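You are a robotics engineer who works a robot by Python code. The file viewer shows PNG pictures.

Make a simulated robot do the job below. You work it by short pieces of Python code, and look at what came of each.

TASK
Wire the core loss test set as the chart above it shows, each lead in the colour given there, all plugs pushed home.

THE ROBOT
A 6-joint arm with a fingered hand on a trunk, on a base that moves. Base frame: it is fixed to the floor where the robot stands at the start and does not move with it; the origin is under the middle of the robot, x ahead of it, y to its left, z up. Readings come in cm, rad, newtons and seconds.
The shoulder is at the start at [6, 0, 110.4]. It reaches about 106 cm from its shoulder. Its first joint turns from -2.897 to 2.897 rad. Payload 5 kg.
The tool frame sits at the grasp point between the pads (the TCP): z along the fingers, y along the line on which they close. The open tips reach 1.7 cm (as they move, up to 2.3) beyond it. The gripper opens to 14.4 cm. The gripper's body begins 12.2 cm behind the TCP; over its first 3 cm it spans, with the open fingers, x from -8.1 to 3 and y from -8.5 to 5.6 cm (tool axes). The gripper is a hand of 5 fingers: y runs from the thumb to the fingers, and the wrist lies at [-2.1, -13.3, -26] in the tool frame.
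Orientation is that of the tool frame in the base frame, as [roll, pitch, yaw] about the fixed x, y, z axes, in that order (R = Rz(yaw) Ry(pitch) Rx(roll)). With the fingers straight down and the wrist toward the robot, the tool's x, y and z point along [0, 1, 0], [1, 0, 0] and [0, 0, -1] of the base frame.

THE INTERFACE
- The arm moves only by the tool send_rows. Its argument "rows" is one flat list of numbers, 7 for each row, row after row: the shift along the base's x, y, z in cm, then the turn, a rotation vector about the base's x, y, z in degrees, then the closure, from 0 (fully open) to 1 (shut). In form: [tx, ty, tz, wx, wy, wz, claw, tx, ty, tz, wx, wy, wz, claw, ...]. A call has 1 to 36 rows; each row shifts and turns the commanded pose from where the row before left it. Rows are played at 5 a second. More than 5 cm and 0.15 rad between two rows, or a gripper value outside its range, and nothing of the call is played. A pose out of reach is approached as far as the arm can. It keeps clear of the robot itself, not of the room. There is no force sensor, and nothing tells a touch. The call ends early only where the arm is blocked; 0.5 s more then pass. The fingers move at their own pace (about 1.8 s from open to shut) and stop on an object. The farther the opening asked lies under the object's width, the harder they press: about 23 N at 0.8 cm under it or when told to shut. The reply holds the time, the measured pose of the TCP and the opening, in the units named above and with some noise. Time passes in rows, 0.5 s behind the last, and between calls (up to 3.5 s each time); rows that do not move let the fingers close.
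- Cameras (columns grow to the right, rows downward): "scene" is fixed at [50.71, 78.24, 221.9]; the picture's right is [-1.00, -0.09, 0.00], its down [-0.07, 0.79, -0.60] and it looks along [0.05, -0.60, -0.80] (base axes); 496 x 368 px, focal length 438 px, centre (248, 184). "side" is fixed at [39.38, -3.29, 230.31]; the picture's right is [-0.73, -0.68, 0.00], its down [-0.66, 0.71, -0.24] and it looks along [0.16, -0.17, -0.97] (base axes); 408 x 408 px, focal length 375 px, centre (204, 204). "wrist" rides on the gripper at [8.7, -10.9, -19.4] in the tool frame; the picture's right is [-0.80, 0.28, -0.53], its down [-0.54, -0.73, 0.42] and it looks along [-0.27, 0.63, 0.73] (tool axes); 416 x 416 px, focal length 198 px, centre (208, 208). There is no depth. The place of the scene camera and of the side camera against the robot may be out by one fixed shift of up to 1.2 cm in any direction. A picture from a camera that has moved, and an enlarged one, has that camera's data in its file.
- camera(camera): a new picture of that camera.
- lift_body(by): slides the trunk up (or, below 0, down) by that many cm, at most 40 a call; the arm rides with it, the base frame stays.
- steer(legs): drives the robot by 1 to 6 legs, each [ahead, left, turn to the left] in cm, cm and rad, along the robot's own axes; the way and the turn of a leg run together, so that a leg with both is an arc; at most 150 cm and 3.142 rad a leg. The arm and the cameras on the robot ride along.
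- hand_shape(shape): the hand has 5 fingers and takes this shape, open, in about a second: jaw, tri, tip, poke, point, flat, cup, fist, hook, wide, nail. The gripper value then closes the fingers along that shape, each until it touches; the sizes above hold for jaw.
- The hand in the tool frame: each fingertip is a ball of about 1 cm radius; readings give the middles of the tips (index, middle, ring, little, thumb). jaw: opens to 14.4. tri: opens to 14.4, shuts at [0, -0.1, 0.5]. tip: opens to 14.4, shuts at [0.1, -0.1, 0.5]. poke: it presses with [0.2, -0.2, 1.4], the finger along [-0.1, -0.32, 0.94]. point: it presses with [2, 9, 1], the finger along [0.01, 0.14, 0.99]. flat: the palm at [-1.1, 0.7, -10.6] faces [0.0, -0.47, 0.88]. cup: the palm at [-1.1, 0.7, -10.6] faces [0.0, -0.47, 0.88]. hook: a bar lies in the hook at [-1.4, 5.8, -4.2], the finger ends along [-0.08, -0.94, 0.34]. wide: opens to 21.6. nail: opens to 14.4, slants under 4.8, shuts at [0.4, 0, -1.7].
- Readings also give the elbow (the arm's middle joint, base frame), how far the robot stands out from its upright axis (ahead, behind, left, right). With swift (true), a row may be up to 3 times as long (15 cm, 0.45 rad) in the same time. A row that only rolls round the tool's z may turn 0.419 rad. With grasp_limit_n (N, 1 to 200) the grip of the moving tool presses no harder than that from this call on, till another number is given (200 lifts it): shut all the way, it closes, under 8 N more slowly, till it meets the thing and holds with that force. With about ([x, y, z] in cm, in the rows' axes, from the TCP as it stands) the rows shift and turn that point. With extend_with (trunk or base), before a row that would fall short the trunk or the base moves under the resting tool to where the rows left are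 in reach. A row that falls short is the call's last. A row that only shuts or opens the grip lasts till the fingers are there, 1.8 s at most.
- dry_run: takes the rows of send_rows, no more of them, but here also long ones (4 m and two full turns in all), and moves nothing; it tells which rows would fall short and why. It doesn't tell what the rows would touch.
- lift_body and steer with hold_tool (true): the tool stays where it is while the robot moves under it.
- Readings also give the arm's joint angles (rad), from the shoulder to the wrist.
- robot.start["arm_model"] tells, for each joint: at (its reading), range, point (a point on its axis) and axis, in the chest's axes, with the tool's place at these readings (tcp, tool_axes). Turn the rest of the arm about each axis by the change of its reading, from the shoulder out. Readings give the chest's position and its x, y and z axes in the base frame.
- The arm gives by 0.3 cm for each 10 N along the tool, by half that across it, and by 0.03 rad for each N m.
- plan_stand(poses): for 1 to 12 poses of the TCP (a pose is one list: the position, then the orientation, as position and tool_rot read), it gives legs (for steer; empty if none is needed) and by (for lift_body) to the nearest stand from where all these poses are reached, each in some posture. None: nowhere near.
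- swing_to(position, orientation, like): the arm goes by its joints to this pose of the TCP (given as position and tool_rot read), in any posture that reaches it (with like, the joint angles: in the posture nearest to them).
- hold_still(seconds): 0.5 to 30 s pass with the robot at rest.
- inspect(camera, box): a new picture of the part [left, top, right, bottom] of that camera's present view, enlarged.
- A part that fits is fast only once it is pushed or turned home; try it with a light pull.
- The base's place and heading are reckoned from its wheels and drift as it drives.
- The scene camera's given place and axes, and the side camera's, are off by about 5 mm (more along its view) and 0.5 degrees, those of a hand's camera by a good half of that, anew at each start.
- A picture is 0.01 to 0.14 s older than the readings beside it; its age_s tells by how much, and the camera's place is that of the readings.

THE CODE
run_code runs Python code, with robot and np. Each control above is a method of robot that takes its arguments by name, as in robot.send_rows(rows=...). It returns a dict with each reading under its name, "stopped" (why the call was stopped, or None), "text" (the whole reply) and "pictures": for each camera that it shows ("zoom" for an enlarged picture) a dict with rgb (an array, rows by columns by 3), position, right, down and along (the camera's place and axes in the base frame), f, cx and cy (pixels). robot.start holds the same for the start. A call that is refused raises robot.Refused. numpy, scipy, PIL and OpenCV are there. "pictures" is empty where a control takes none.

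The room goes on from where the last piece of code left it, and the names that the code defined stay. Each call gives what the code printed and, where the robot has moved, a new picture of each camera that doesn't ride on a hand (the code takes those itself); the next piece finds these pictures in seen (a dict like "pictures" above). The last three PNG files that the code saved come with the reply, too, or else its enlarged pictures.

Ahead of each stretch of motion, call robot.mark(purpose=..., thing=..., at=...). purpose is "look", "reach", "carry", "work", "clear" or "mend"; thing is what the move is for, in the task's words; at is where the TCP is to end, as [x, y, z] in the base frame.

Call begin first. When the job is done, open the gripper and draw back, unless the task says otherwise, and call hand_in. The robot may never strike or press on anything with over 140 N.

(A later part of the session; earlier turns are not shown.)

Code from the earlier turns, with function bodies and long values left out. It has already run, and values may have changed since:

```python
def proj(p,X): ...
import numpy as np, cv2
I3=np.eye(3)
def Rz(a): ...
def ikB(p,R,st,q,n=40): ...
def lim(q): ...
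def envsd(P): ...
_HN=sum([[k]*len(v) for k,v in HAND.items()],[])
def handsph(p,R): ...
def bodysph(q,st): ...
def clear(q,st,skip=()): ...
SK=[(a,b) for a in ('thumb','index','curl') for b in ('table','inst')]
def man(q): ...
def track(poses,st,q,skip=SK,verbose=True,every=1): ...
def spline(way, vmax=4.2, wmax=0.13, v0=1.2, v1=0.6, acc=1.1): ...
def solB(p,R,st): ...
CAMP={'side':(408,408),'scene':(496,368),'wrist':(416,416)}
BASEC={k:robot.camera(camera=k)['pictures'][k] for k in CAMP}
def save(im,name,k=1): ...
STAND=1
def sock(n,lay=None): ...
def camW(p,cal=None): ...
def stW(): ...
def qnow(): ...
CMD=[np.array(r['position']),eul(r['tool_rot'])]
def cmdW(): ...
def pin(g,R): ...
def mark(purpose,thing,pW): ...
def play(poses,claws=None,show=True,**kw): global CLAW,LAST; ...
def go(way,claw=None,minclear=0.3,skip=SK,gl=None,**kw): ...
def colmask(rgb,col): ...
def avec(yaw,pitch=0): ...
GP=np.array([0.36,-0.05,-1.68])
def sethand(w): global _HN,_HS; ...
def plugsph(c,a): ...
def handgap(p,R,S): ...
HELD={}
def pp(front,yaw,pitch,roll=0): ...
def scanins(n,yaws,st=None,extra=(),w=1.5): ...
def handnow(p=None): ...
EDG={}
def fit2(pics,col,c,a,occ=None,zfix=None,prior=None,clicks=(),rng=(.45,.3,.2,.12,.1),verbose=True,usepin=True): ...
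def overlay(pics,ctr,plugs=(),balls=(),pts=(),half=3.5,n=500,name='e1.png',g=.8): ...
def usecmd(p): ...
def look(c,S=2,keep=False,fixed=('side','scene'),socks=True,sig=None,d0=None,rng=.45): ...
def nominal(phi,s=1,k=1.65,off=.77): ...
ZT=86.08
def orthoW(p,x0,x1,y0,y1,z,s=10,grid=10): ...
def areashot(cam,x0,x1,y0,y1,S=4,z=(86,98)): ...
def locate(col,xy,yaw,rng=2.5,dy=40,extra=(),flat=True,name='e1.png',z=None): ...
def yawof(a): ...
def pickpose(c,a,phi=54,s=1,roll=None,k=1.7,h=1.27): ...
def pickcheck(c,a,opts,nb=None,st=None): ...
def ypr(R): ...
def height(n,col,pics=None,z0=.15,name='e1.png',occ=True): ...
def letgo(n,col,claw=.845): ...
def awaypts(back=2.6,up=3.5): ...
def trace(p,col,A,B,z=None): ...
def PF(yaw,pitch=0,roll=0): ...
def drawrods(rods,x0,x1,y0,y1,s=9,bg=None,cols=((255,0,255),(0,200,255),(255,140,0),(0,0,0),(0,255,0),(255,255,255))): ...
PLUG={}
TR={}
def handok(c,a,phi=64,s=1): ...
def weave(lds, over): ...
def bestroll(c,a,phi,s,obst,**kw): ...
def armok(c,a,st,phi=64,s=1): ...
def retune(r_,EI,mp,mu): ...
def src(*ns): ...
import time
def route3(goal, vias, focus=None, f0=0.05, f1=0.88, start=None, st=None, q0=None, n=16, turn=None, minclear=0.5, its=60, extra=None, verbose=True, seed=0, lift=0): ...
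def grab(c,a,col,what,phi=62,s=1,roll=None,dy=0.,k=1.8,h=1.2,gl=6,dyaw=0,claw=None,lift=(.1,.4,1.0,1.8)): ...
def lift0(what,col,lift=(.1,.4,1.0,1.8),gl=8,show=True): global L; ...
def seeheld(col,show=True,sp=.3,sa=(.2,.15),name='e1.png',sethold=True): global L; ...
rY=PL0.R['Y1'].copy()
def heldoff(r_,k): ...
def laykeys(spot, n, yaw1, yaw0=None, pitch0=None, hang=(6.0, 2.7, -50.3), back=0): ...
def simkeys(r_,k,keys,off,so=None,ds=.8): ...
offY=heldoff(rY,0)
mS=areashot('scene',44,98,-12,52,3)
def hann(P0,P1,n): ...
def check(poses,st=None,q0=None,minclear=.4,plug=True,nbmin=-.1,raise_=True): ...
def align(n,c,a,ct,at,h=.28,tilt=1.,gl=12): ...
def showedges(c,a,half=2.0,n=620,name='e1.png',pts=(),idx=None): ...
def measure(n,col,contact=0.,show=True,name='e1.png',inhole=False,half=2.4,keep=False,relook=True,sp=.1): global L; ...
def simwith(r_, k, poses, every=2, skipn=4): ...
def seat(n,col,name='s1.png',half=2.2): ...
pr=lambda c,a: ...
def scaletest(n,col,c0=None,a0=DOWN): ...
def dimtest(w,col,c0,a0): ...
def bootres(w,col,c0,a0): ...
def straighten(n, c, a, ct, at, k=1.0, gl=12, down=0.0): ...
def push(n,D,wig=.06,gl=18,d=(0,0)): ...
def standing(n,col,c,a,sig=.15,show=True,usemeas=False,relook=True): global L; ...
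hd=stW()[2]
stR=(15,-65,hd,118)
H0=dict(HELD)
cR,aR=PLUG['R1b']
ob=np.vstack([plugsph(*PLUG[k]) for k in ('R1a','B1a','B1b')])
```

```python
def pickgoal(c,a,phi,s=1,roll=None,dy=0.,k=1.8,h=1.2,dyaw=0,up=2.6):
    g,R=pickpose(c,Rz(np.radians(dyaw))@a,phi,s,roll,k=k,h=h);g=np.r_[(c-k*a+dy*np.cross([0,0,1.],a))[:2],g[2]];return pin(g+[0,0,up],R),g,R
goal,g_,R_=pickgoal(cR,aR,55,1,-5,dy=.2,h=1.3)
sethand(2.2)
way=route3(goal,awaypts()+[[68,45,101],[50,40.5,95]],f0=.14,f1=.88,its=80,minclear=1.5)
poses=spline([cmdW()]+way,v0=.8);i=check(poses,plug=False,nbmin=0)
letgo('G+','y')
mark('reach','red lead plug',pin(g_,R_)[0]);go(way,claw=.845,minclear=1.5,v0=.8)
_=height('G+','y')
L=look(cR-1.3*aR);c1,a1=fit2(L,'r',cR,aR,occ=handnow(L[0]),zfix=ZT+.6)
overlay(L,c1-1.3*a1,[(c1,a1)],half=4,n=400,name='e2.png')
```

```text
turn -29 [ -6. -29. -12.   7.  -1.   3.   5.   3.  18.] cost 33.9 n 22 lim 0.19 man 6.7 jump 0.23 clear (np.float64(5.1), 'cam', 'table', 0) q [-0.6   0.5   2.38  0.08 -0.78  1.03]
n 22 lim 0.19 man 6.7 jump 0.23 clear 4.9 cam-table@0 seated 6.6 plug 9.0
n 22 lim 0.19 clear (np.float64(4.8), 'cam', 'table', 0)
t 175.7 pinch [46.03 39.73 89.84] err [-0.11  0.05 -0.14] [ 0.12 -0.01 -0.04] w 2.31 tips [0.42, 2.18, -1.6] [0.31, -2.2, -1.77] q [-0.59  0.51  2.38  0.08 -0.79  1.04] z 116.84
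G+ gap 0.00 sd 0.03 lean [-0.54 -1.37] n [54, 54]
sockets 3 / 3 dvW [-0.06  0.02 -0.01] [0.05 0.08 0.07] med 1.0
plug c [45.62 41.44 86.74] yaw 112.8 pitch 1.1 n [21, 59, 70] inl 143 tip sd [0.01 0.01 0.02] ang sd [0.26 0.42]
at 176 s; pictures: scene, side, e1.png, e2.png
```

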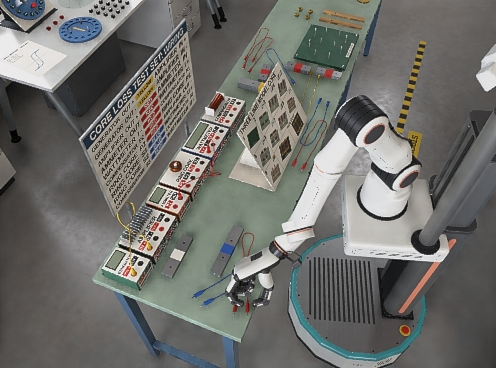

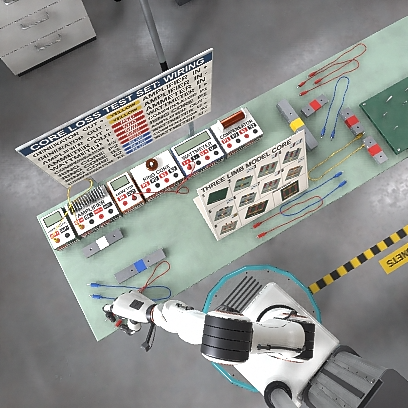

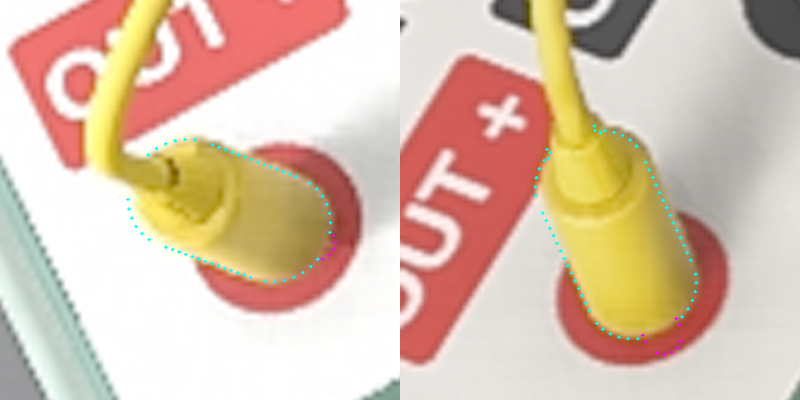

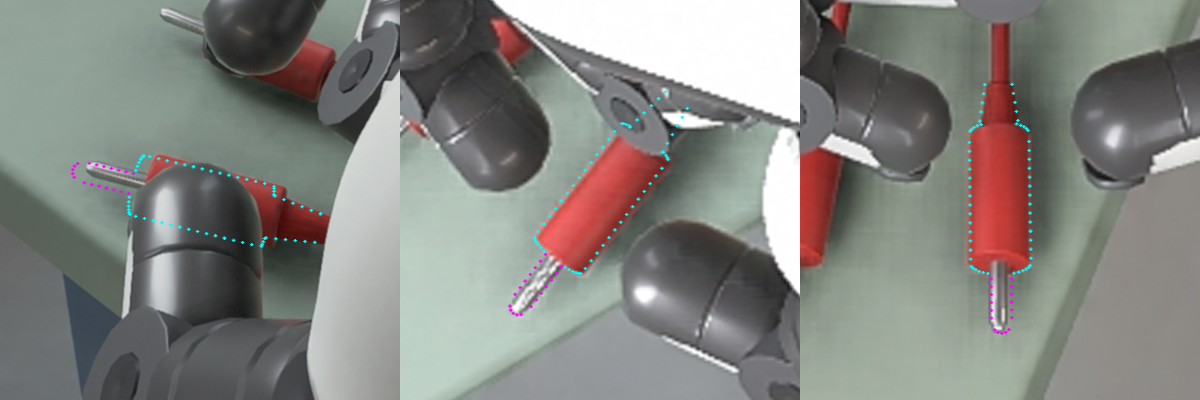

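```python
lib='''
def overplug(c,a,col,name='e2.png',z=None):
    # plug's place from all cameras, and the same in the terms of the commanded pose
    global L
    L=look(c-1.3*a,socks=False);oc=handnow(L[0]);oc[:,3]-=.1
    c1,a1=fit2(L,col,c,a,occ=oc,zfix=ZT+.6 if z is None else z,wfree=(.2,.2));dw=EDG['dw'].copy();print('dw',dw)
    if name:overlay(L,c1-1.3*a1,[(c1,a1)],half=4,n=400,name=name)
    return c1-dw*[1,1,.5],a1
'''
open('lib32.py','w').write(lib);exec(lib)
c1,a1=overplug(cR,aR,'r')
print(c1)
w0=grab(c1,a1,'r','red lead plug',55,1,-5,dy=.15,h=1.27)
print('width',w0)
if w0>.3: c,a=lift0('red lead plug','r')
```

```text
plug c [45.63 41.43 86.68] yaw 112.0 pitch -0.2 n [48, 58, 70] inl 172 tip sd [0.01 0.01 0.03] ang sd [0.24 0.4 ]
dw [-0.26  0.23 -0.14]
[45.89 41.21 86.75]
clear (np.float64(3.7), 'palm', 'table', 2) lim 0.2
t 178.4 pinch [46.23 39.28 87.55] err [-0.18 -0.21  0.14] [ 0.09 -0.23 -0.17] w 0.49 tips [0.51, 1.16, -1.58] [0.36, -1.66, -1.72] q [-0.58  0.58  2.36  0.09 -0.85  1.05] z 116.84
width 0.49
t 180.0 pinch [46.23 39.58 89.2 ] err [-0.19  0.11 -0.01] [ 0.19 -0.02 -0.25] w 0.36 tips [0.47, 1.08, -1.5] [0.29, -1.62, -1.72] q [-0.59  0.53  2.37  0.08 -0.8   1.04] z 116.83
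sockets 3 / 3 dvW [-0.06  0.02  0.  ] [0.03 0.04 0.08] med 1.3
plug c [45.45 41.12 88.6 ] yaw 113.4 pitch -2.2 n [62, 27, 34] inl 119 tip sd [0.01 0.01 0.03] ang sd [0.38 0.65]
in hand: front [ 1.5  -0.32 -0.15] phi 57.3 side -1.1 grip at -1.79 offset [-0.36 -0.23  0.56]
at 180 s; pictures: scene, side, e2.png, e1.png
```

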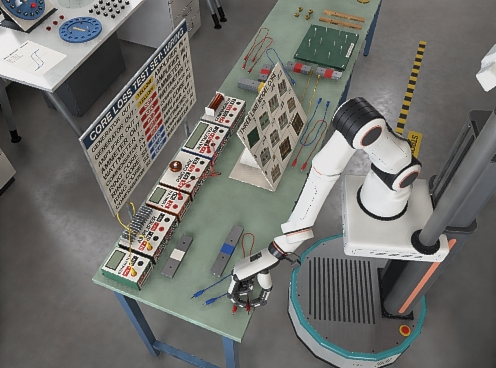

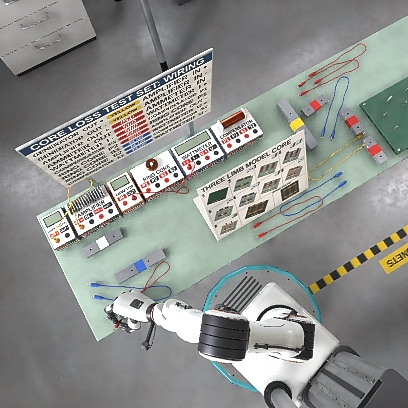

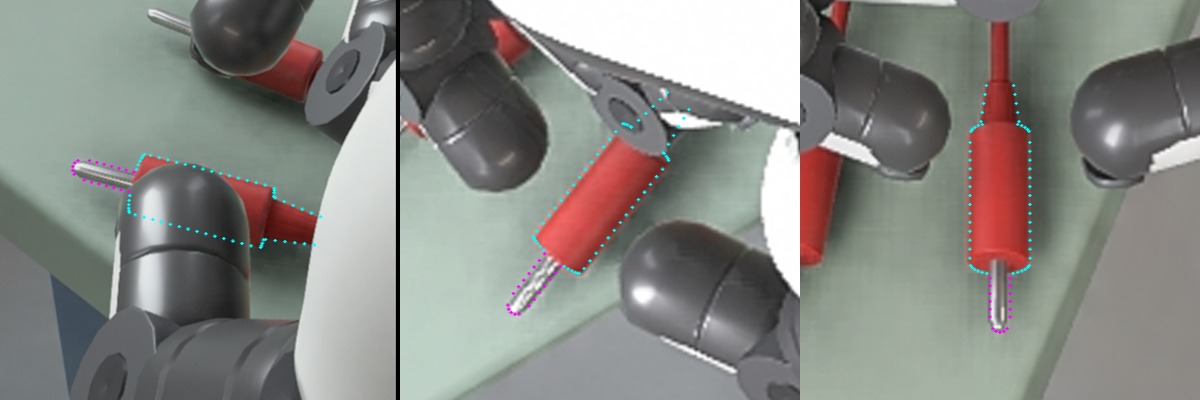

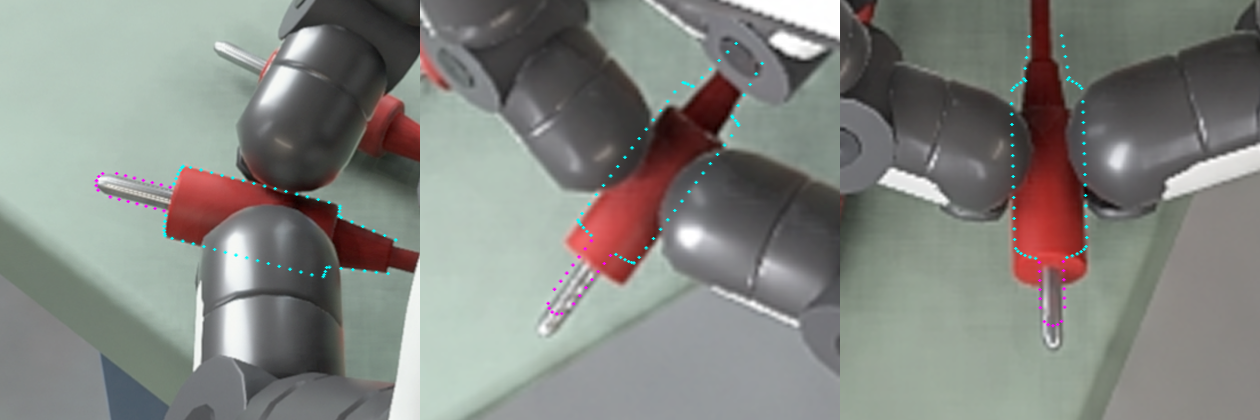

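```python
s=open('lib26.py').read();s=s[s.index('def seeheld'):]
s=s.replace("L=look(cen)","L=look(cen,socks=False)").replace("c,a=fit2(L,col,cp,ap,occ=handnow(L[0]),prior=inprior(L[0],HELD['ct'],HELD['at'],sp,sa))","pr=inprior(L[0],HELD['ct'],HELD['at'],sp,sa);pr.hand=True;c,a=fit2(L,col,cp,ap,occ=handnow(L[0]),prior=pr,wfree=(.2,.2))")
open('lib33.py','w').write(s);exec(s)
c,a=seeheld('r',show=False)
TR['R1'],l1=trace(mS,'r',PLUG['R1a'],PLUG['R1b']);TR['B1'],l2=trace(mS,'b',PLUG['B1a'],PLUG['B1b']);print(l1,l2)
RP=dict(EI=950,mp=45,mu=.3,tw=1)
PL1=weave(['R1','B1'],lambda a,b,xy:xy[1]<28.5)
save(drawrods(list(PL1.R.values()),42,70,8,50,16,bg=mS),'s1.png')
for pitch in (30,50,70):
    print(pitch,end=': ')
    for yaw in range(60,200,20):
        q=solB(*pp([55,25,143],yaw,pitch),stW());print('%d:%s'%(yaw,'--' if q is None else '%.2f/%.0f/%.1f'%(lim(q),man(q),q[3])),end='  ')
    print()
```

```text
plug c [45.28 41.48 88.44] yaw 114.2 pitch -3.5 n [48, 56, 53] inl 151 tip sd [0.01 0.01 0.04] ang sd [0.32 0.62]
in hand: front [ 1.48 -0.29 -0.11] phi 58.6 side -1.9 grip at -1.78 offset [-0.4  -0.18  0.64]
53.34237760247701 53.19463932248585
30: 60:-0.17/8/-3.0  80:-0.26/10/-3.1  100:-0.19/10/-3.1  120:0.04/10/-2.8  140:0.00/10/-2.5  160:0.05/9/-2.2  180:0.22/7/-1.9  
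50: 60:--  80:-0.20/7/-3.1  100:-0.22/9/3.1  120:-0.24/10/3.1  140:-0.12/10/-3.0  160:0.15/10/-2.6  180:0.55/10/-2.3  
70: 60:--  80:-0.02/3/-2.9  100:-0.10/9/3.0  120:0.04/10/2.8  140:0.02/11/2.8  160:-0.25/9/3.1  180:0.23/9/-2.6
at 180 s; pictures: s1.png
```

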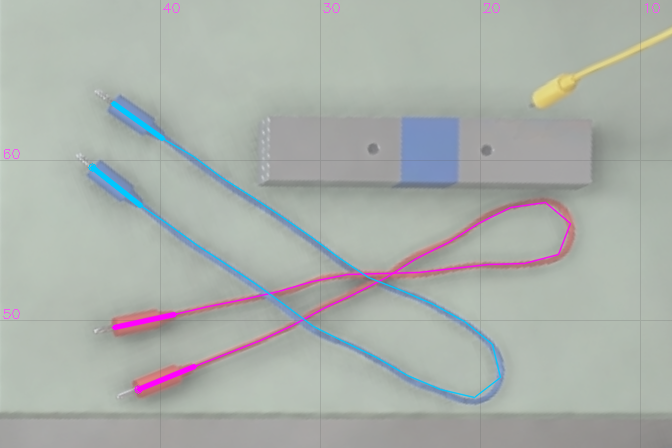

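```python
print(solB(*pp(sock('WI-'),80,90),stW()))
for pos in ([55,28,143],[62,25,141]):
  for pitch in (45,60,75,90):
    for roll in (-30,0,30):
        print(pos,pitch,roll,end=': ')
        for yaw in (90,110,130,150):
            q=solB(*pp(pos,yaw,pitch,roll),stW());print('%d:%s'%(yaw,'--' if q is None else '%.2f/%.0f/%.1f'%(lim(q),man(q),q[3])),end='  ')
        print()
```

```text
[ 0.04  0.86  1.57  1.98 -1.26 -1.63]
[55, 28, 143] 45 -30: 90:0.27/11/2.6  110:0.06/8/2.8  130:0.10/7/-2.8  150:0.78/10/-2.1  
[55, 28, 143] 45 0: 90:-0.27/8/-3.1  110:-0.26/9/3.1  130:-0.16/10/-3.0  150:-0.13/10/-2.7  
[55, 28, 143] 45 30: 90:--  110:--  130:0.30/3/-2.6  150:0.18/5/-2.7  
[55, 28, 143] 60 -30: 90:0.25/11/2.6  110:0.20/10/2.7  130:-0.25/7/3.1  150:0.48/8/-2.4  
[55, 28, 143] 60 0: 90:-0.26/7/-3.1  110:-0.12/9/3.0  130:-0.11/10/3.0  150:-0.26/10/-3.1  
[55, 28, 143] 60 30: 90:--  110:--  130:-0.01/4/-2.9  150:-0.21/7/-3.1  
[55, 28, 143] 75 -30: 90:0.25/11/2.6  110:0.31/11/2.5  130:-0.11/8/2.8  150:0.09/6/-2.8  
[55, 28, 143] 75 0: 90:-0.25/5/-3.1  110:0.02/9/2.8  130:0.13/11/2.7  150:0.08/11/2.8  
[55, 28, 143] 75 30: 90:--  110:--  130:-0.26/6/3.1  150:-0.02/9/2.9  
[55, 28, 143] 90 -30: 90:0.26/11/2.6  110:0.41/12/2.5  130:-0.01/9/2.5  150:-0.17/5/3.0  
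[55, 28, 143] 90 0: 90:-0.25/4/-3.1  110:0.15/9/2.7  130:0.35/11/2.5  150:0.24/11/2.4  
[55, 28, 143] 90 30: 90:--  110:--  130:-0.01/8/2.9  150:0.26/11/2.6  
[62, 25, 141] 45 -30: 90:0.28/10/2.6  110:-0.10/7/3.0  130:0.38/7/-2.5  150:0.92/10/-1.9  
[62, 25, 141] 45 0: 90:-0.24/8/3.1  110:-0.27/9/3.1  130:-0.10/9/-3.0  150:0.04/9/-2.6  
[62, 25, 141] 45 30: 90:--  110:--  130:0.25/3/-2.6  150:0.17/5/-2.7  
[62, 25, 141] 60 -30: 90:0.29/11/2.6  110:0.14/8/2.7  130:-0.05/6/-2.9  150:0.69/9/-2.2  
[62, 25, 141] 60 0: 90:-0.19/7/3.1  110:-0.08/9/2.9  130:-0.13/10/3.0  150:-0.16/10/-3.0  
[62, 25, 141] 60 30: 90:--  110:--  130:-0.12/5/-3.0  150:-0.24/7/-3.1  
[62, 25, 141] 75 -30: 90:0.32/11/2.5  110:0.31/10/2.5  130:-0.06/6/2.9  150:0.41/7/-2.5  
[62, 25, 141] 75 0: 90:-0.13/6/3.0  110:0.10/9/2.8  130:0.16/10/2.7  150:-0.14/10/2.8  
[62, 25, 141] 75 30: 90:--  110:--  130:-0.13/7/3.0  150:0.04/9/2.8  
[62, 25, 141] 90 -30: 90:0.35/11/2.5  110:0.31/11/2.4  130:-0.06/7/2.5  150:0.03/5/-2.8  
[62, 25, 141] 90 0: 90:-0.04/6/2.9  110:0.26/10/2.6  130:0.43/11/2.4  150:0.09/10/2.4  
[62, 25, 141] 90 30: 90:--  110:--  130:0.13/8/2.7  150:0.35/11/2.5
at 180 s; pictures: none, as the robot has not moved
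```

```python
def simpile(pile,ld,k,poses,every=2,trace=None):
    pile=pile.copy();r_=pile.R[ld];v=pile.use(ld);c,a=r_.plug(k);off=PF(yawof(a)).T@r_.frame(k)
    v.move(k,[(p+R@HELD['ct'],R@HELD['F']@off) for p,R in [cmdW()]+poses[every-1::every]+poses[-1:]],ds=.5,settle=25);return pile,off
t0=time.time();out=[];PP=[]
for top,vias in (([57,31,146],[[47,40,98],[51,35,115],[55,32,135]]),([60,38,146],[[47,41,98],[52,40,115],[58,39,135]])):
    gl_=pp(top,128,82);sethand(.9)
    way=route3(gl_,vias,focus=HELD['ct'],f0=.04,f1=.9,its=40,minclear=1.5);poses=spline([cmdW()]+way,vmax=3.);check(poses)
    pl,offR=simpile(PL1,'R1',1,poses);print(pl.R['R1'].say(0));pl.say();out.append(drawrods(list(pl.R.values()),40,75,5,55,12,bg=mS));PP.append((way,poses,pl))
    print('B1 top',pl.R['B1'].nodes()[0][:,2].max(),time.time()-t0)
save(np.hstack(out),'s1.png')
```

```text
turn 16 [  2. -24.  16.   5.  -7.  11.   5.   2.  -6.] cost 37.6 n 21 lim 0.16 man 5.6 jump 0.33 clear (np.float64(6.5), 'curl', 'bl', 0) q [-0.87  0.17  1.16  2.67 -1.75 -2.47]
n 24 lim 0.16 man 5.5 jump 0.33 clear 6.5 curl-bl@0 seated 29.1 plug 3.4
plug [60.7 25.6 98. ] yaw -107 pitch 89 apex [ 64.4  28.  127.3]
    R1a [60.7 25.6 98. ] -107 (-9, 'tilted')    B1a [65.  41.9 86.6] 51 (0.9, 'curl-bl')    B1b [60.9 43.4 86.6] 77 (0.9, 'curl-bl')
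B1 top 86.88409825681966 15.20620059967041
turn 16 [ -8. -22.   2.   0.  -5.  -2.   5.   0.  -6.] cost 37.5 n 20 lim 0.14 man 5.8 jump 0.31 clear (np.float64(6.5), 'curl', 'bl', 0) q [-0.87  0.45  0.76  2.72 -1.83 -2.52]
n 23 lim 0.14 man 5.8 jump 0.27 clear 6.4 curl-bl@0 seated 29.1 plug 3.4
plug [63.7 32.6 98. ] yaw -107 pitch 89 apex [ 67.4  35.  127.3]
    R1a [63.7 32.6 98. ] -107 (-9, 'tilted')    B1a [65.  41.9 86.6] 51 (0.9, 'curl-bl')    B1b [60.9 43.4 86.6] 77 (0.9, 'curl-bl')
B1 top 86.88361291936933 29.639187812805176
at 180 s; pictures: s1.png
```

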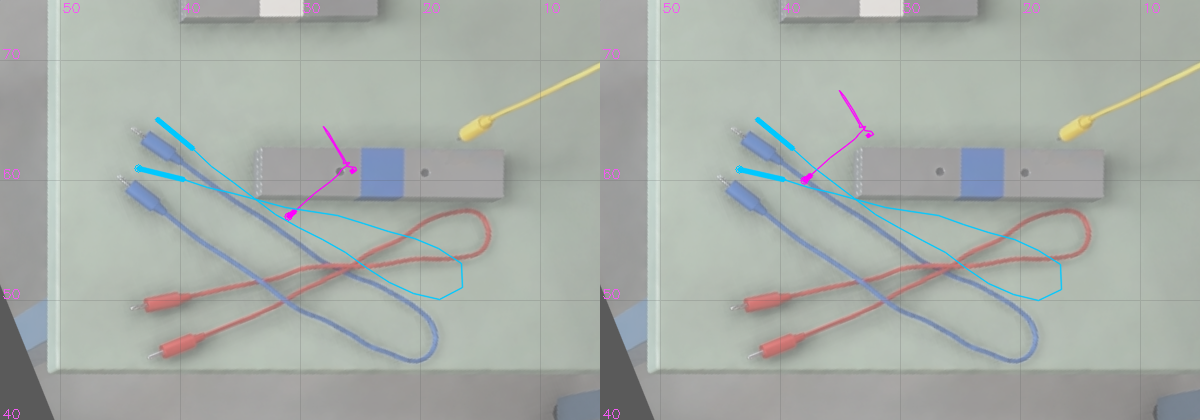

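```python
t0=time.time();out=[];PP=[]
for top,vias in (([49,36,143],[[45.5,41,98],[46,39,115],[48,37,133]]),([52,28,143],[[46,38,97],[47,32,113],[50,29,133]])):
    gl_=pp(top,132,84);sethand(.9)
    way=route3(gl_,vias,focus=HELD['ct'],f0=.04,f1=.9,its=60,minclear=1.5);poses=spline([cmdW()]+way,vmax=3.);check(poses,raise_=False)
    pl,offR=simpile(PL1,'R1',1,poses);print(pl.R['R1'].say(0));pl.say();out.append(drawrods(list(pl.R.values()),40,75,5,55,12,bg=mS));PP.append((way,poses,pl))
    print('B1 top',pl.R['B1'].nodes()[0][:,2].max(),time.time()-t0)
save(np.hstack(out),'s1.png')
```

```text
turn 20 [ -2. -19.  19.  -0. -12.   3.   7.   1.  -2.] cost 37.0 n 21 lim 0.14 man 6.4 jump 0.31 clear (np.float64(6.7), 'curl', 'bl', 0) q [-1.07  0.17  1.25  2.65 -1.84 -2.3 ]
n 23 lim 0.14 man 6.4 jump 0.30 clear 6.7 curl-bl@0 seated 29.4 plug 3.4
plug [53.  31.  95.1] yaw -106 pitch 89 apex [ 56.6  33.5 124.4]
    R1a [53.  31.  95.1] -106 (-9, 'tilted')    B1a [65.  41.9 86.6] 51 (0.9, 'curl-bl')    B1b [60.9 43.4 86.6] 77 (0.9, 'curl-bl')
B1 top 86.88360108271146 13.13831114768982
turn 20 [ -4. -17.  17.   0.  -6.   9.   9.  -1.  -4.] cost 40.3 n 20 lim 0.12 man 5.1 jump 0.42 clear (np.float64(6.6), 'curl', 'bl', 0) q [-0.96 -0.04  1.49  2.6  -1.69 -2.39]
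n 23 lim 0.12 man 5.1 jump 0.41 clear 6.5 curl-bl@0 seated 29.2 plug 3.3
plug [56.1 23.  95.1] yaw -102 pitch 89 apex [ 59.6  25.7 124.4]
    R1a [56.1 23.  95.1] -102 (-9, 'tilted')    B1a [65.1 41.9 86.6] 51 (0.9, 'curl-bl')    B1b [60.9 43.4 86.6] 77 (0.9, 'curl-bl')
B1 top 86.88141695831884 27.966636896133423
at 180 s; pictures: s1.png
```

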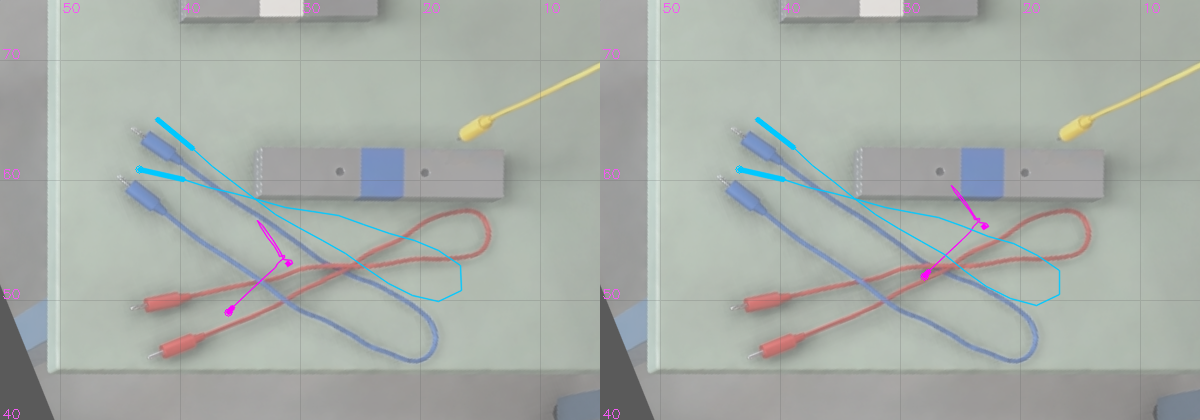

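```python
lib='''
def laypath(spot,n,yaw1,start,q0,hang,st=None,its=50,hover=2.1,extra=(),f0=.0,seed=0):
    # start: high pose with the lead hanging. Returns rows: swing-free move over the spot, then down and on to the socket
    st=st or stW();so=sock(n);s0=np.array(spot,float)-np.array(hang[:2]);zt=ZT+1.4-hang[2];R0=start[1]
    W0=(np.r_[s0,zt+2.]-R0@HELD['ct'],R0);PA=hann(start,W0,14) if np.linalg.norm(W0[0]-start[0])>6 else hann(start,W0,6)
    vias=[np.r_[s0+(so[:2]-s0)*f,z] for f,z in ((.10,zt-3),(.35,zt-12),(.68,zt-24),(.96,so[2]+9))]
    q1=ikB(*W0,st,q0)[0];sethand(.9);way=route3(pp(so+[0,0,hover],yaw1,90),vias,focus=HELD['ct'],start=W0,st=st,q0=q1,f0=f0,f1=.85,its=its,minclear=1.2,seed=seed)
    return PA+spline([W0]+way,vmax=2.6,v0=.6)
def simon(r_,k,off,poses,every=2,skipn=4,say=True):
    r_=r_.copy();gaps=[]
    for j in list(range(every-1,len(poses)-1,every))+[len(poses)-1]:
        p,R=poses[j];r_.move(k,[(p+R@HELD['ct'],R@HELD['F']@off)],ds=.9,settle=0);X=r_.nodes()[0];X=X[skipn:] if k==0 else X[:-skipn]
        g=handgap(p,R,np.c_[X,np.full(len(X),.2)]);kk=min(g,key=g.get)
        if g[kk]<1.5:gaps.append('%d:%s %.1f'%(j,kk,g[kk]))
    for _ in range(15):r_.step()
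    if say:print(r_.say(1-k),'|',', '.join(gaps))
    return r_
'''
open('lib34.py','w').write(lib);exec(lib)
t0=time.time();way,poses,pl=PP[1];rH=pl.R['R1'];hang_=rH.plug(0)[0]-rH.plug(1)[0];print(hang_);qT=track(poses,stW(),qnow(),verbose=False)['q'];out=[];LY={}
for spot in ((67,26),(67,14),(57,5),(52,10)):
    P_=laypath(spot,'WI-',82,poses[-1],qT,hang_,its=25);check(P_,q0=qT,raise_=False);r2=simon(rH,1,offR,P_);c2,a2=r2.plug(0);print('   ',handok(c2,a2,58),armok(c2,a2,stW(),58));out.append(r2);LY[spot]=(P_,r2);sethand(.9)
mS2=areashot('side',44,98,-48,40,3);save(drawrods(out,44,98,-48,40,10,bg=mS2),'s1.png');print(time.time()-t0)
```

```text
[  4.11  -5.01 -47.85]
turn -50 [ 0. -4.  0. -1. -4.  5. -1.  0.  0.] cost 25.9 n 20 lim 0.41 man 10.7 jump 0.13 clear (np.float64(4.7), 'index', 'chart', 19) q [ 0.04  0.81  1.61  1.95 -1.23 -1.66]
n 43 lim 0.26 man 10.5 jump 0.08 clear 4.7 index-chart@42 seated 1.8 plug 0.7
plug [67.8 21.2 86.6] yaw 106 pitch -1 apex [70.5 -6.4 86.1] | 33:thumb 1.1, 35:thumb 0.3, 37:thumb -0.4, 39:thumb -0.8, 41:thumb -0.8, 42:thumb -0.9
    (-0.2, 'thumb-bl') lim 0.46 man 7 clear -0.2 thumb-bl
turn -50 [0. 0. 0. 0. 0. 0. 0. 0. 0.] cost 23.9 n 18 lim 0.41 man 10.7 jump 0.09 clear (np.float64(3.6), 'thumb', 'card', 10) q [ 0.04  0.81  1.61  1.95 -1.23 -1.66]
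n 39 lim 0.26 man 10.7 jump 0.06 clear 3.5 thumb-card@29 seated 1.8 plug 0.7
plug [68.6 11.4 86.6] yaw 101 pitch -1 apex [ 75.1 -16.9  86. ] | 
    (0.1, 'palm-card') lim 0.40 man 7 clear -0.9 wrist-card
turn -50 [-32.  -5.   2.  -3.  -6.   3.   6.   8.   7.] cost 28.2 n 20 lim 0.34 man 10.6 jump 0.17 clear (np.float64(1.2), 'thumb', 'card', 12) q [ 0.04  0.81  1.61  1.95 -1.23 -1.66]
n 39 lim 0.26 man 10.3 jump 0.17 clear 0.9 thumb-card@29 seated 1.8 plug 0.7
plug [58.4  2.1 86.5] yaw 91 pitch 35 apex [ 60.7 -16.2 109.5] | 
    (-9, 'tilted') lim 0.04 man 8 clear -3.6 palm-card
turn -50 [-14.   2.   8.   0.  -9.   4.  10.   6.  -8.] cost 26.6 n 19 lim 0.34 man 10.7 jump 0.15 clear (np.float64(1.7), 'thumb', 'card', 10) q [ 0.04  0.81  1.61  1.95 -1.23 -1.66]
n 41 lim 0.26 man 10.7 jump 0.10 clear 0.5 thumb-card@31 seated 1.8 plug 0.7
plug [55.1  6.6 86.5] yaw 117 pitch 23 apex [ 60.7 -10.9 108.3] | 21:thumb 1.3, 23:thumb 1.4
    (-9, 'tilted') lim 0.19 man 9 clear -1.5 palm-card
22.181430101394653
at 180 s; pictures: s1.png
```

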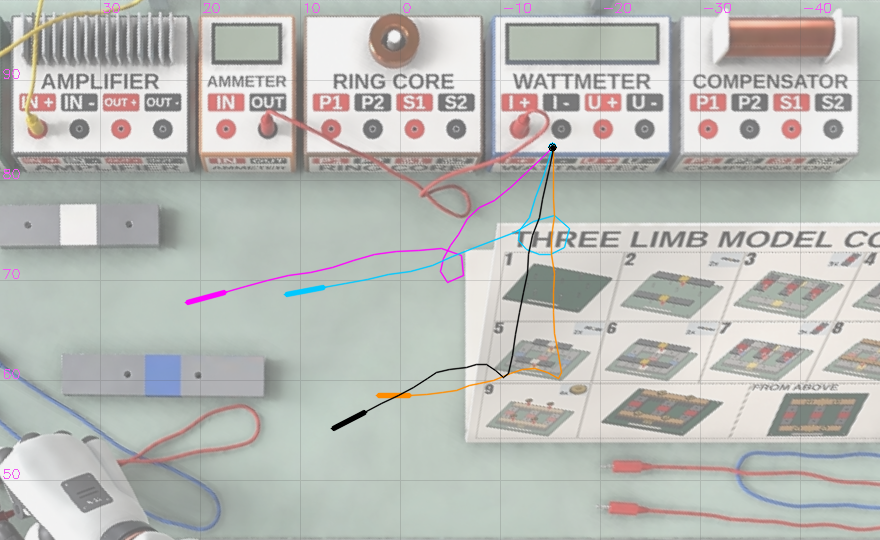

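```python
for yaw in (95,108,120):
    print('yaw',yaw,'   Y=',list(range(10,42,4)))
    for X in (64,66,68,70,72):
        row=[]
        for Y in range(10,42,4):
            c_=np.array([X,Y,ZT+.6]);a_=avec(yaw);h=handok(c_,a_,57)[0];sethand(2.2);g,R=pickpose(c_,a_,57,1);q=solB(*pin(g,R),stW());cl=-9 if q is None or lim(q)<.05 else clear(q,stW(),SK)[0];row.append('%5.1f'%min(h,cl))
        print(X,' '.join(row))
```

```text
yaw 95    Y= [10, 14, 18, 22, 26, 30, 34, 38]
64  -0.2   0.4  -1.2  -1.2  -1.2  -1.2  -1.2   0.1
66  -0.7   0.8  -1.0  -1.0  -1.0  -1.0  -1.0   0.1
68  -1.1   1.1  -0.6  -0.6  -0.6  -0.6  -0.6  -0.4
70  -1.8   1.1   1.3   1.3  -0.9  -0.9  -0.9  -0.9
72  -2.6   0.3   0.9   0.9  -1.2  -1.2  -1.2  -1.2
yaw 108    Y= [10, 14, 18, 22, 26, 30, 34, 38]
64  -1.9   0.8  -1.1  -1.1  -1.1  -1.1  -1.1  -0.7
66  -3.0  -0.1  -0.9  -0.9  -0.9  -0.9  -0.9  -0.7
68  -3.2  -1.4   0.2   0.2  -0.5  -0.5  -0.5  -0.5
70  -4.3  -2.1  -0.1   1.3  -0.9  -0.9  -0.9  -0.9
72  -5.9  -3.9  -0.9   0.4  -1.2  -1.2  -1.2  -1.2
yaw 120    Y= [10, 14, 18, 22, 26, 30, 34, 38]
64  -3.8  -2.0  -1.1  -1.1  -1.1  -1.1  -1.1  -0.9
66  -4.2  -2.8  -1.3  -0.8  -0.8  -0.8  -0.8  -0.8
68  -6.0  -4.3  -2.2   0.5  -0.5  -0.5  -0.5  -0.5
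70  -6.8  -6.0  -2.3   0.4  -1.0  -1.0  -1.0  -1.0
72  -6.6  -6.3  -2.6  -0.0  -1.2  -1.2  -1.2  -1.2
at 180 s; pictures: none, as the robot has not moved
```

```python
t0=time.time();st=stW();sethand(2.2);Xs=np.arange(46,79,2.);Ys=np.arange(-4,48,2.);GM={}
fing=np.array([n in('thumb','index') for n in _HN])
def gripok(c_,yaw,phi,st,q=None,roll=None):
    g,R=pickpose(c_,avec(yaw),phi,1,roll);P=pin(g,R);Hs=handsph(*P);D=envsd(Hs[:,:3])-Hs[:,3:4];D[:,0]=9;h=D.min()
    if h<-.3:return h,q
    ok=False
    if q is not None:q2,ok=ikB(*P,st,q,15)
    if not ok or q2[4]>0 or lim(q2)<0:q2=solB(*P,st)
    if q2 is None or lim(q2)<.05:return -5,q
    S=bodysph(q2,st)[0];return min(h,(envsd(S[:,:3])-S[:,3:4]).min()),q2
ims=[]
for yaw in (75,90,105,120,140,160,180,200):
    M=np.zeros((len(Xs),len(Ys)));q=None
    for i,X in enumerate(Xs):
        for j,Y in enumerate(Ys):
            c_=np.array([X,Y,ZT+.6])
            if envsd(np.array([c_,c_-2.6*avec(yaw)]))[:,1:].min()<.5:M[i,j]=-9;continue
            h1,q=gripok(c_,yaw,58,st,q);h2,q=(h1,q) if h1>1 else gripok(c_,yaw,69,st,q);M[i,j]=max(h1,h2)
    GM[yaw]=M;im=orthoW(mS,45,79,-5,47,ZT+.6,7).copy()
    for i,X in enumerate(Xs):
        for j,Y in enumerate(Ys):
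            if M[i,j]>0:cv2.circle(im,(int((47-Y)*7),int((79-X)*7)),4,(0,255,0) if M[i,j]>.8 else (255,200,0),-1)
    cv2.putText(im,str(yaw),(150,30),0,.8,(0,0,0),2);ims.append(im)
save(np.vstack([np.hstack(ims[:4]),np.hstack(ims[4:])]),'s1.png');print(time.time()-t0)
```

```text
37.72211003303528
at 180 s; pictures: s1.png
```

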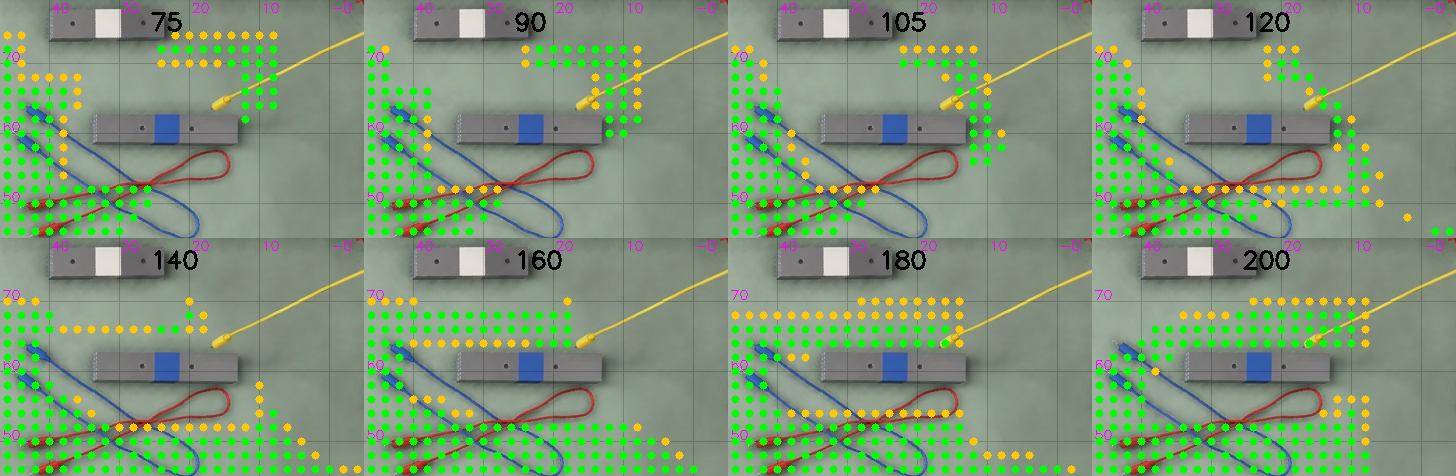

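```python
way,poses,pl=PP[1]
zs=[(p+R@GP)[2] for p,R in poses];k=int(np.argmax(np.array(zs)>122));print(k,zs[k],ypr(poses[k][1]))
wayA=[poses[j] for j in range(1,k,2)]+[poses[k]];wayB=[poses[j] for j in range(k+2,len(poses)-1,2)]+[poses[-1]]
sethand(.9);mark('carry','red lead',poses[-1][0]);go(wayA,gl=10,vmax=3.)
c,a=seeheld('r')
def pic(cam,box,S=3,name='s1.png'):
    # single pictures only, so that a swinging cord is not doubled
    W,H=CAMP[cam];p=robot.inspect(camera=cam,box=[float(x) for x in box])['pictures']['zoom'];p=dict(p,cam=cam,stand=STAND);save(p['rgb'],name,2);return p
s_=pic('scene',[160,190,320,330])
```

```text
13 123.51757586878507 (-236, 61, -9)
n 16 lim 0.12 clear (np.float64(6.5), 'curl', 'bl', 0)
t 184.3 pinch [ 48.    30.37 123.32] err [-0.05  0.1  -0.2 ] [ 0.09  0.31 -0.2 ] w 0.27 tips [0.47, 1.08, -1.5] [0.32, -1.57, -1.79] q [-0.97 -0.13  2.03  2.45 -1.3  -1.76] z 116.84
plug c [ 47.58  30.81 121.88] yaw 108.4 pitch 54.5 n [58, 0, 5] inl 56 tip sd [0.08 0.12 0.19] ang sd [0.69 1.15]
in hand: front [ 1.71 -0.42 -0.68] phi 65.6 side -0.7 grip at -1.64 offset [-0.15 -0.35  0.32]
at 185 s; pictures: scene, side, e1.png, s1.png
```

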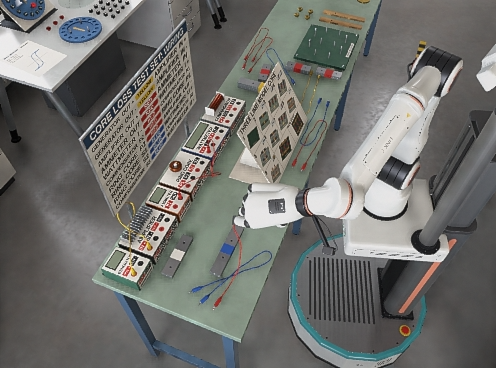

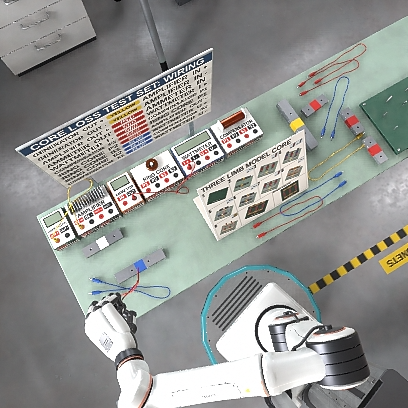

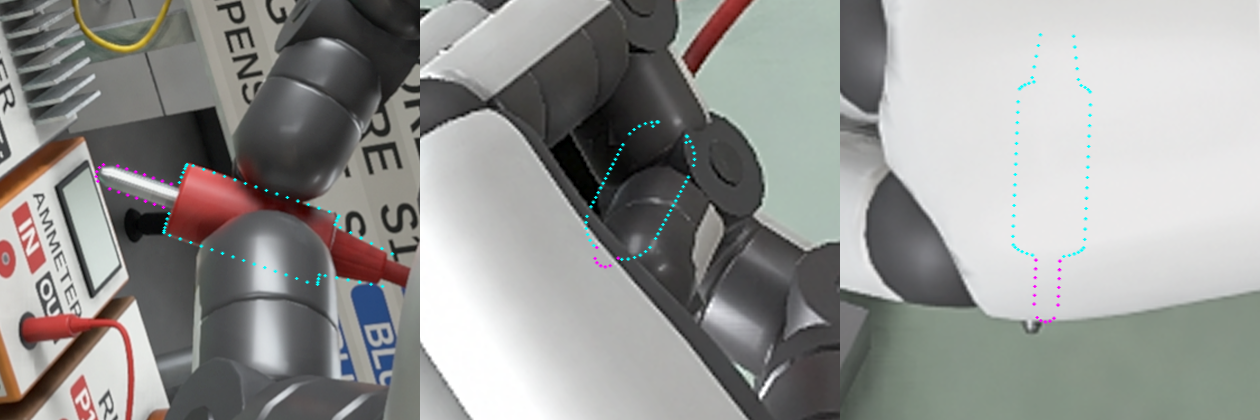

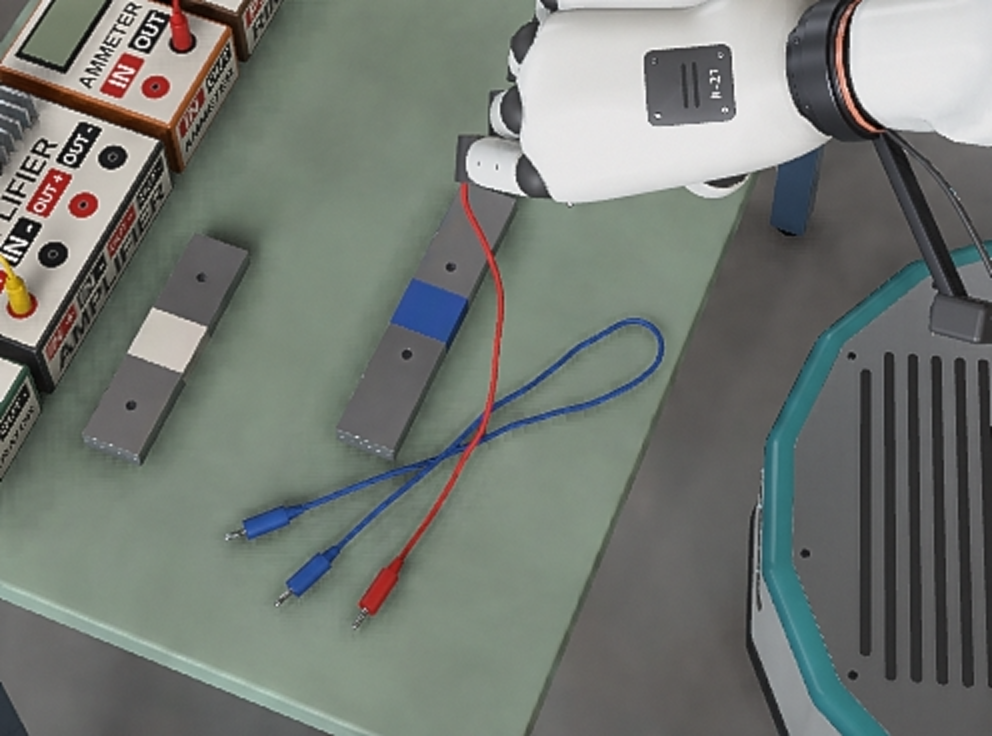

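```python
sethand(.9);g1=pp([51,42,140.5],132,84)
way=route3(g1,[[49,38,130]],focus=HELD['ct'],f0=.0,f1=.9,its=30,minclear=1.5);PA=spline([cmdW()]+way,vmax=2.4,v1=.5)
g2=pp([65.4,21.5,141],125,86);PB=hann(g1,g2,14);check(PA+PB)
mark('carry','red lead',PB[-1][0]);play(PA+PB,1.0,grasp_limit_n=10)
c,a=seeheld('r')
def hangpos(col,guess,n=8,rad=9):
    # mean place of the swinging free plug's body, from the wrist and scene cameras
    out=[]
    for cam in ('wrist','scene','side'):
        U=[]
        for i in range(n):
            b=usecmd(dict(BASEC['wrist'],cam='wrist',stand=STAND,cmd=CMD)) if cam=='wrist' else dict(BASEC[cam],cam=cam)
            pw=camW(b);u,v=proj(pw,guess);h=max(34,rad*pw['f']/np.linalg.norm(guess-pw['position']));W,H=CAMP[cam]
            box=[max(0,u-h),max(0,v-h),min(W,u+h),min(H,v+h)]
            if box[2]-box[0]<20 or box[3]-box[1]<20:break
            p=dict(robot.inspect(camera=cam,box=[float(x) for x in box])['pictures']['zoom'],cam=cam,stand=STAND)
            if cam=='wrist':p['cmd']=(CMD[0].copy(),CMD[1].copy());usecmd(p)
            U.append(p)
        out.append(U)
    return out
HP=hangpos('r',c+[4,-5,-47],n=3)
save(np.vstack([np.hstack([cv2.resize(p['rgb'],(330,330)) for p in U]) for U in HP if U]),'s1.png')
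```

```text
turn 9 [0. 0. 0. 0. 0. 0. 0. 0. 0.] cost 16.1 n 9 lim 0.29 man 8.8 jump 0.16 clear (np.float64(34.2), 'upper', 'table', 6) q [-1.07  0.38  1.08  2.57 -1.86 -2.34]
n 26 lim 0.29 man 8.8 jump 0.10 clear 26.9 index-chart@25 seated 42.7 plug 30.3
t 191.3 pinch [ 65.32  22.19 142.44] err [-0.23  0.3  -0.23] [0.22 0.24 0.21] w 0.28 tips [0.47, 1.08, -1.5] [0.33, -1.46, -1.87] q [-0.67  0.06  1.5   2.41 -1.48 -2.54] z 116.84
plug c [ 65.42  21.62 141.07] yaw 136.1 pitch 78.3 n [55, 23, 0] inl 71 tip sd [0.13 0.06 0.19] ang sd [0.83 1.59]
in hand: front [ 1.72 -0.4  -0.8 ] phi 73.1 side -2.9 grip at -1.58 offset [-0.14 -0.27  0.42]
at 198 s; pictures: scene, side, e1.png, s1.png
```

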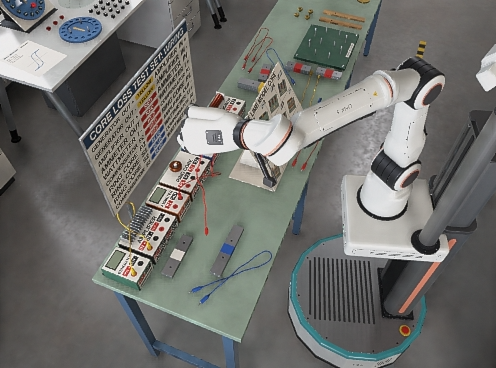

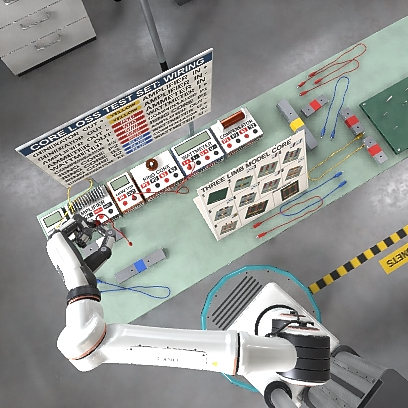

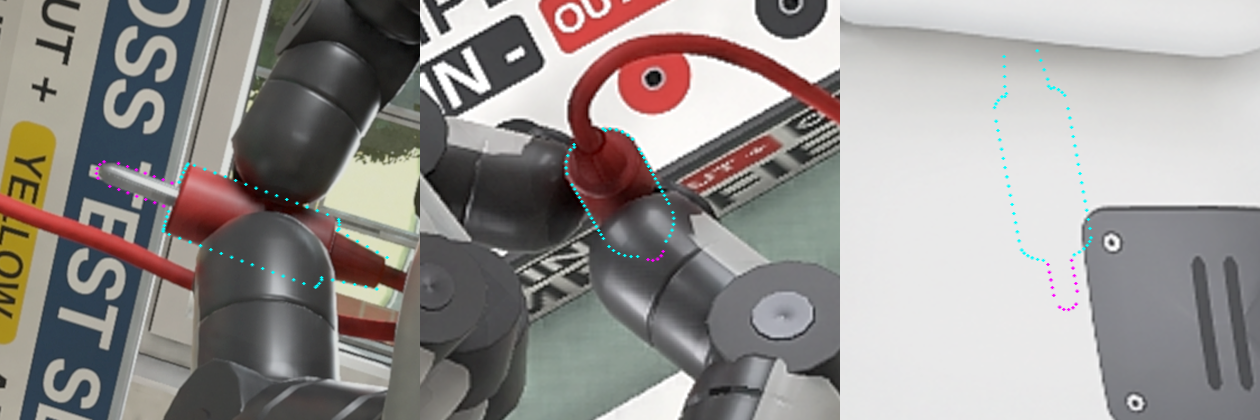

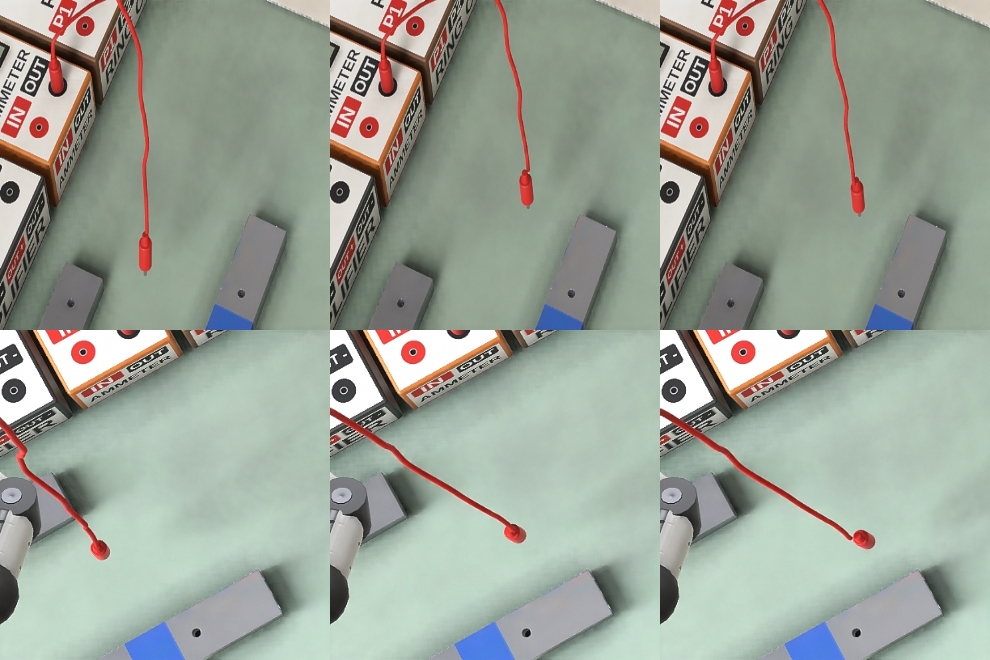

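```python
lib='''
def hangpos(col,guess,n=5,rad=7):
    O=[];D=[]
    for cam in ('scene','side'):
        ds=[]
        for i in range(n):
            pw=camW(dict(BASEC[cam],cam=cam));u,v=proj(pw,guess);h=max(34,rad*pw['f']/np.linalg.norm(guess-pw['position']))
            p=dict(robot.inspect(camera=cam,box=[float(x) for x in (u-h,v-h,u+h,v+h)])['pictures']['zoom'],cam=cam,stand=STAND);pw=camW(p);k=pw['f']/np.linalg.norm(guess-pw['position'])
            dt=cv2.distanceTransform((colmask(p['rgb'],col)>.2).astype(np.uint8),cv2.DIST_L2,5);yy,xx=np.mgrid[:dt.shape[0],:dt.shape[1]];u,v=proj(pw,guess);dt[np.hypot(xx-u,yy-v)>rad*k]=0
            if dt.max()<.4*k:continue
            m=dt>.85*dt.max();d=pw['along']+(xx[m].mean()+.5-pw['cx'])/pw['f']*pw['right']+(yy[m].mean()+.5-pw['cy'])/pw['f']*pw['down'];ds.append(d/np.linalg.norm(d))
        if ds:ds=np.array(ds);d=(ds.max(0)+ds.min(0))/2;O.append(pw['position']);D.append(d/np.linalg.norm(d));print(cam,len(ds),'swing',np.ptp(ds,axis=0)*140/2)
    A=sum(I3-np.outer(d,d) for d in D)+np.diag([0,0,.01]);b=sum((I3-np.outer(d,d))@o for o,d in zip(O,D))+[0,0,.01*guess[2]]
    return np.linalg.solve(A,b)-[0,0,1.3]
'''
open('lib35.py','w').write(lib);exec(lib)
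hp=hangpos('r',np.array([68.5,18,94.]));print(hp,hp-c)
rH2=rH.copy();offR2=offR
p_,R_=cmdW();rH2.move(1,[(p_+R_@HELD['ct'],R_@HELD['F']@offR)],ds=1.5,settle=40);print(rH2.say(0))
scanins('WI-',[78,82,86,90],w=1.)
```

```text
scene 5 swing [1.25 1.96 0.67]
side 5 swing [1.17 2.21 0.39]
[67.02 19.16 90.58] [  1.6   -2.46 -50.49]
plug [70.  16.6 92.8] yaw -82 pitch 89 apex [ 72.5  20.3 122.2]
78 lim 0.83 man 11 clear 1.6 palm-inst arm 5.0 nb -0.2 curl
82 lim 0.92 man 11 clear 1.6 palm-inst arm 5.5 nb -0.3 curl
86 lim 0.99 man 12 clear 1.6 palm-inst arm 6.0 nb -0.5 curl
90 lim 0.91 man 12 clear 1.6 palm-inst arm 5.1 nb -0.5 curl
at 207 s; pictures: 1052_zoom.png, 1053_zoom.png, 1054_zoom.png
```

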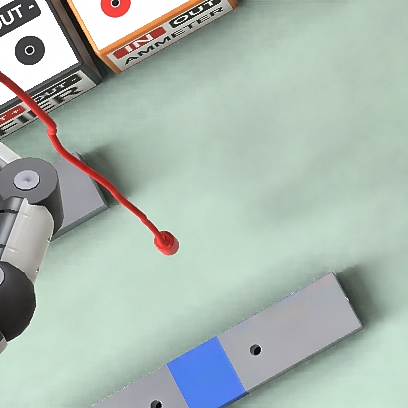

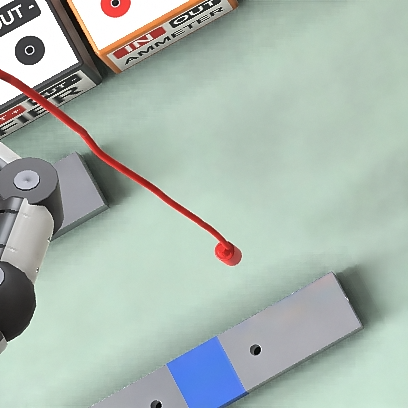

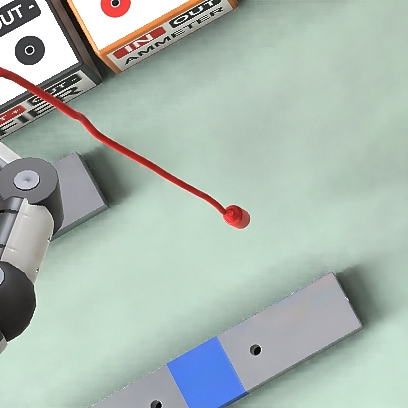

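```python
t0=time.time()
for EI,mp in ((950,120),(950,250),(950,450),(600,150)):
    r_=retune(rH2,EI,mp,.3)
    for _ in range(40):r_.step()
    print(EI,mp,r_.plug(0)[0]-r_.plug(1)[0])
o=[]
for EI,mp in ((950,250),(600,150)):
    r_=retune(rY,EI,mp,.3)
    for _ in range(40):r_.step()
    print(r_.say(1));r2=simkeys(r_,0,laykeys((58.7,4.5),'AI+',128,hang=(6.3,2.3,-50.3)),offY,sock('AI+'));print(EI,mp,r2.say(1));o.append(r2)
print(time.time()-t0)
```

```text
950 120 [  3.6   -3.48 -50.58]
950 250 [  2.67  -2.55 -51.95]
950 450 [  2.03  -1.94 -52.67]
600 150 [  2.57  -2.49 -52.02]
plug [62.  18.1 90.1] yaw -44 pitch 88 apex [ 62.4  16.6 120.5]
950 250 plug [56.2  2.4 86.3] yaw -146 pitch 1 apex [75.7 24.7 87. ]
plug [61.9 18.1 90.1] yaw -44 pitch 88 apex [ 62.3  16.6 120.5]
600 150 plug [55.9  2.6 86.5] yaw -144 pitch -1 apex [75.9 24.7 87. ]
6.909092664718628
at 207 s; pictures: none, as the robot has not moved
```

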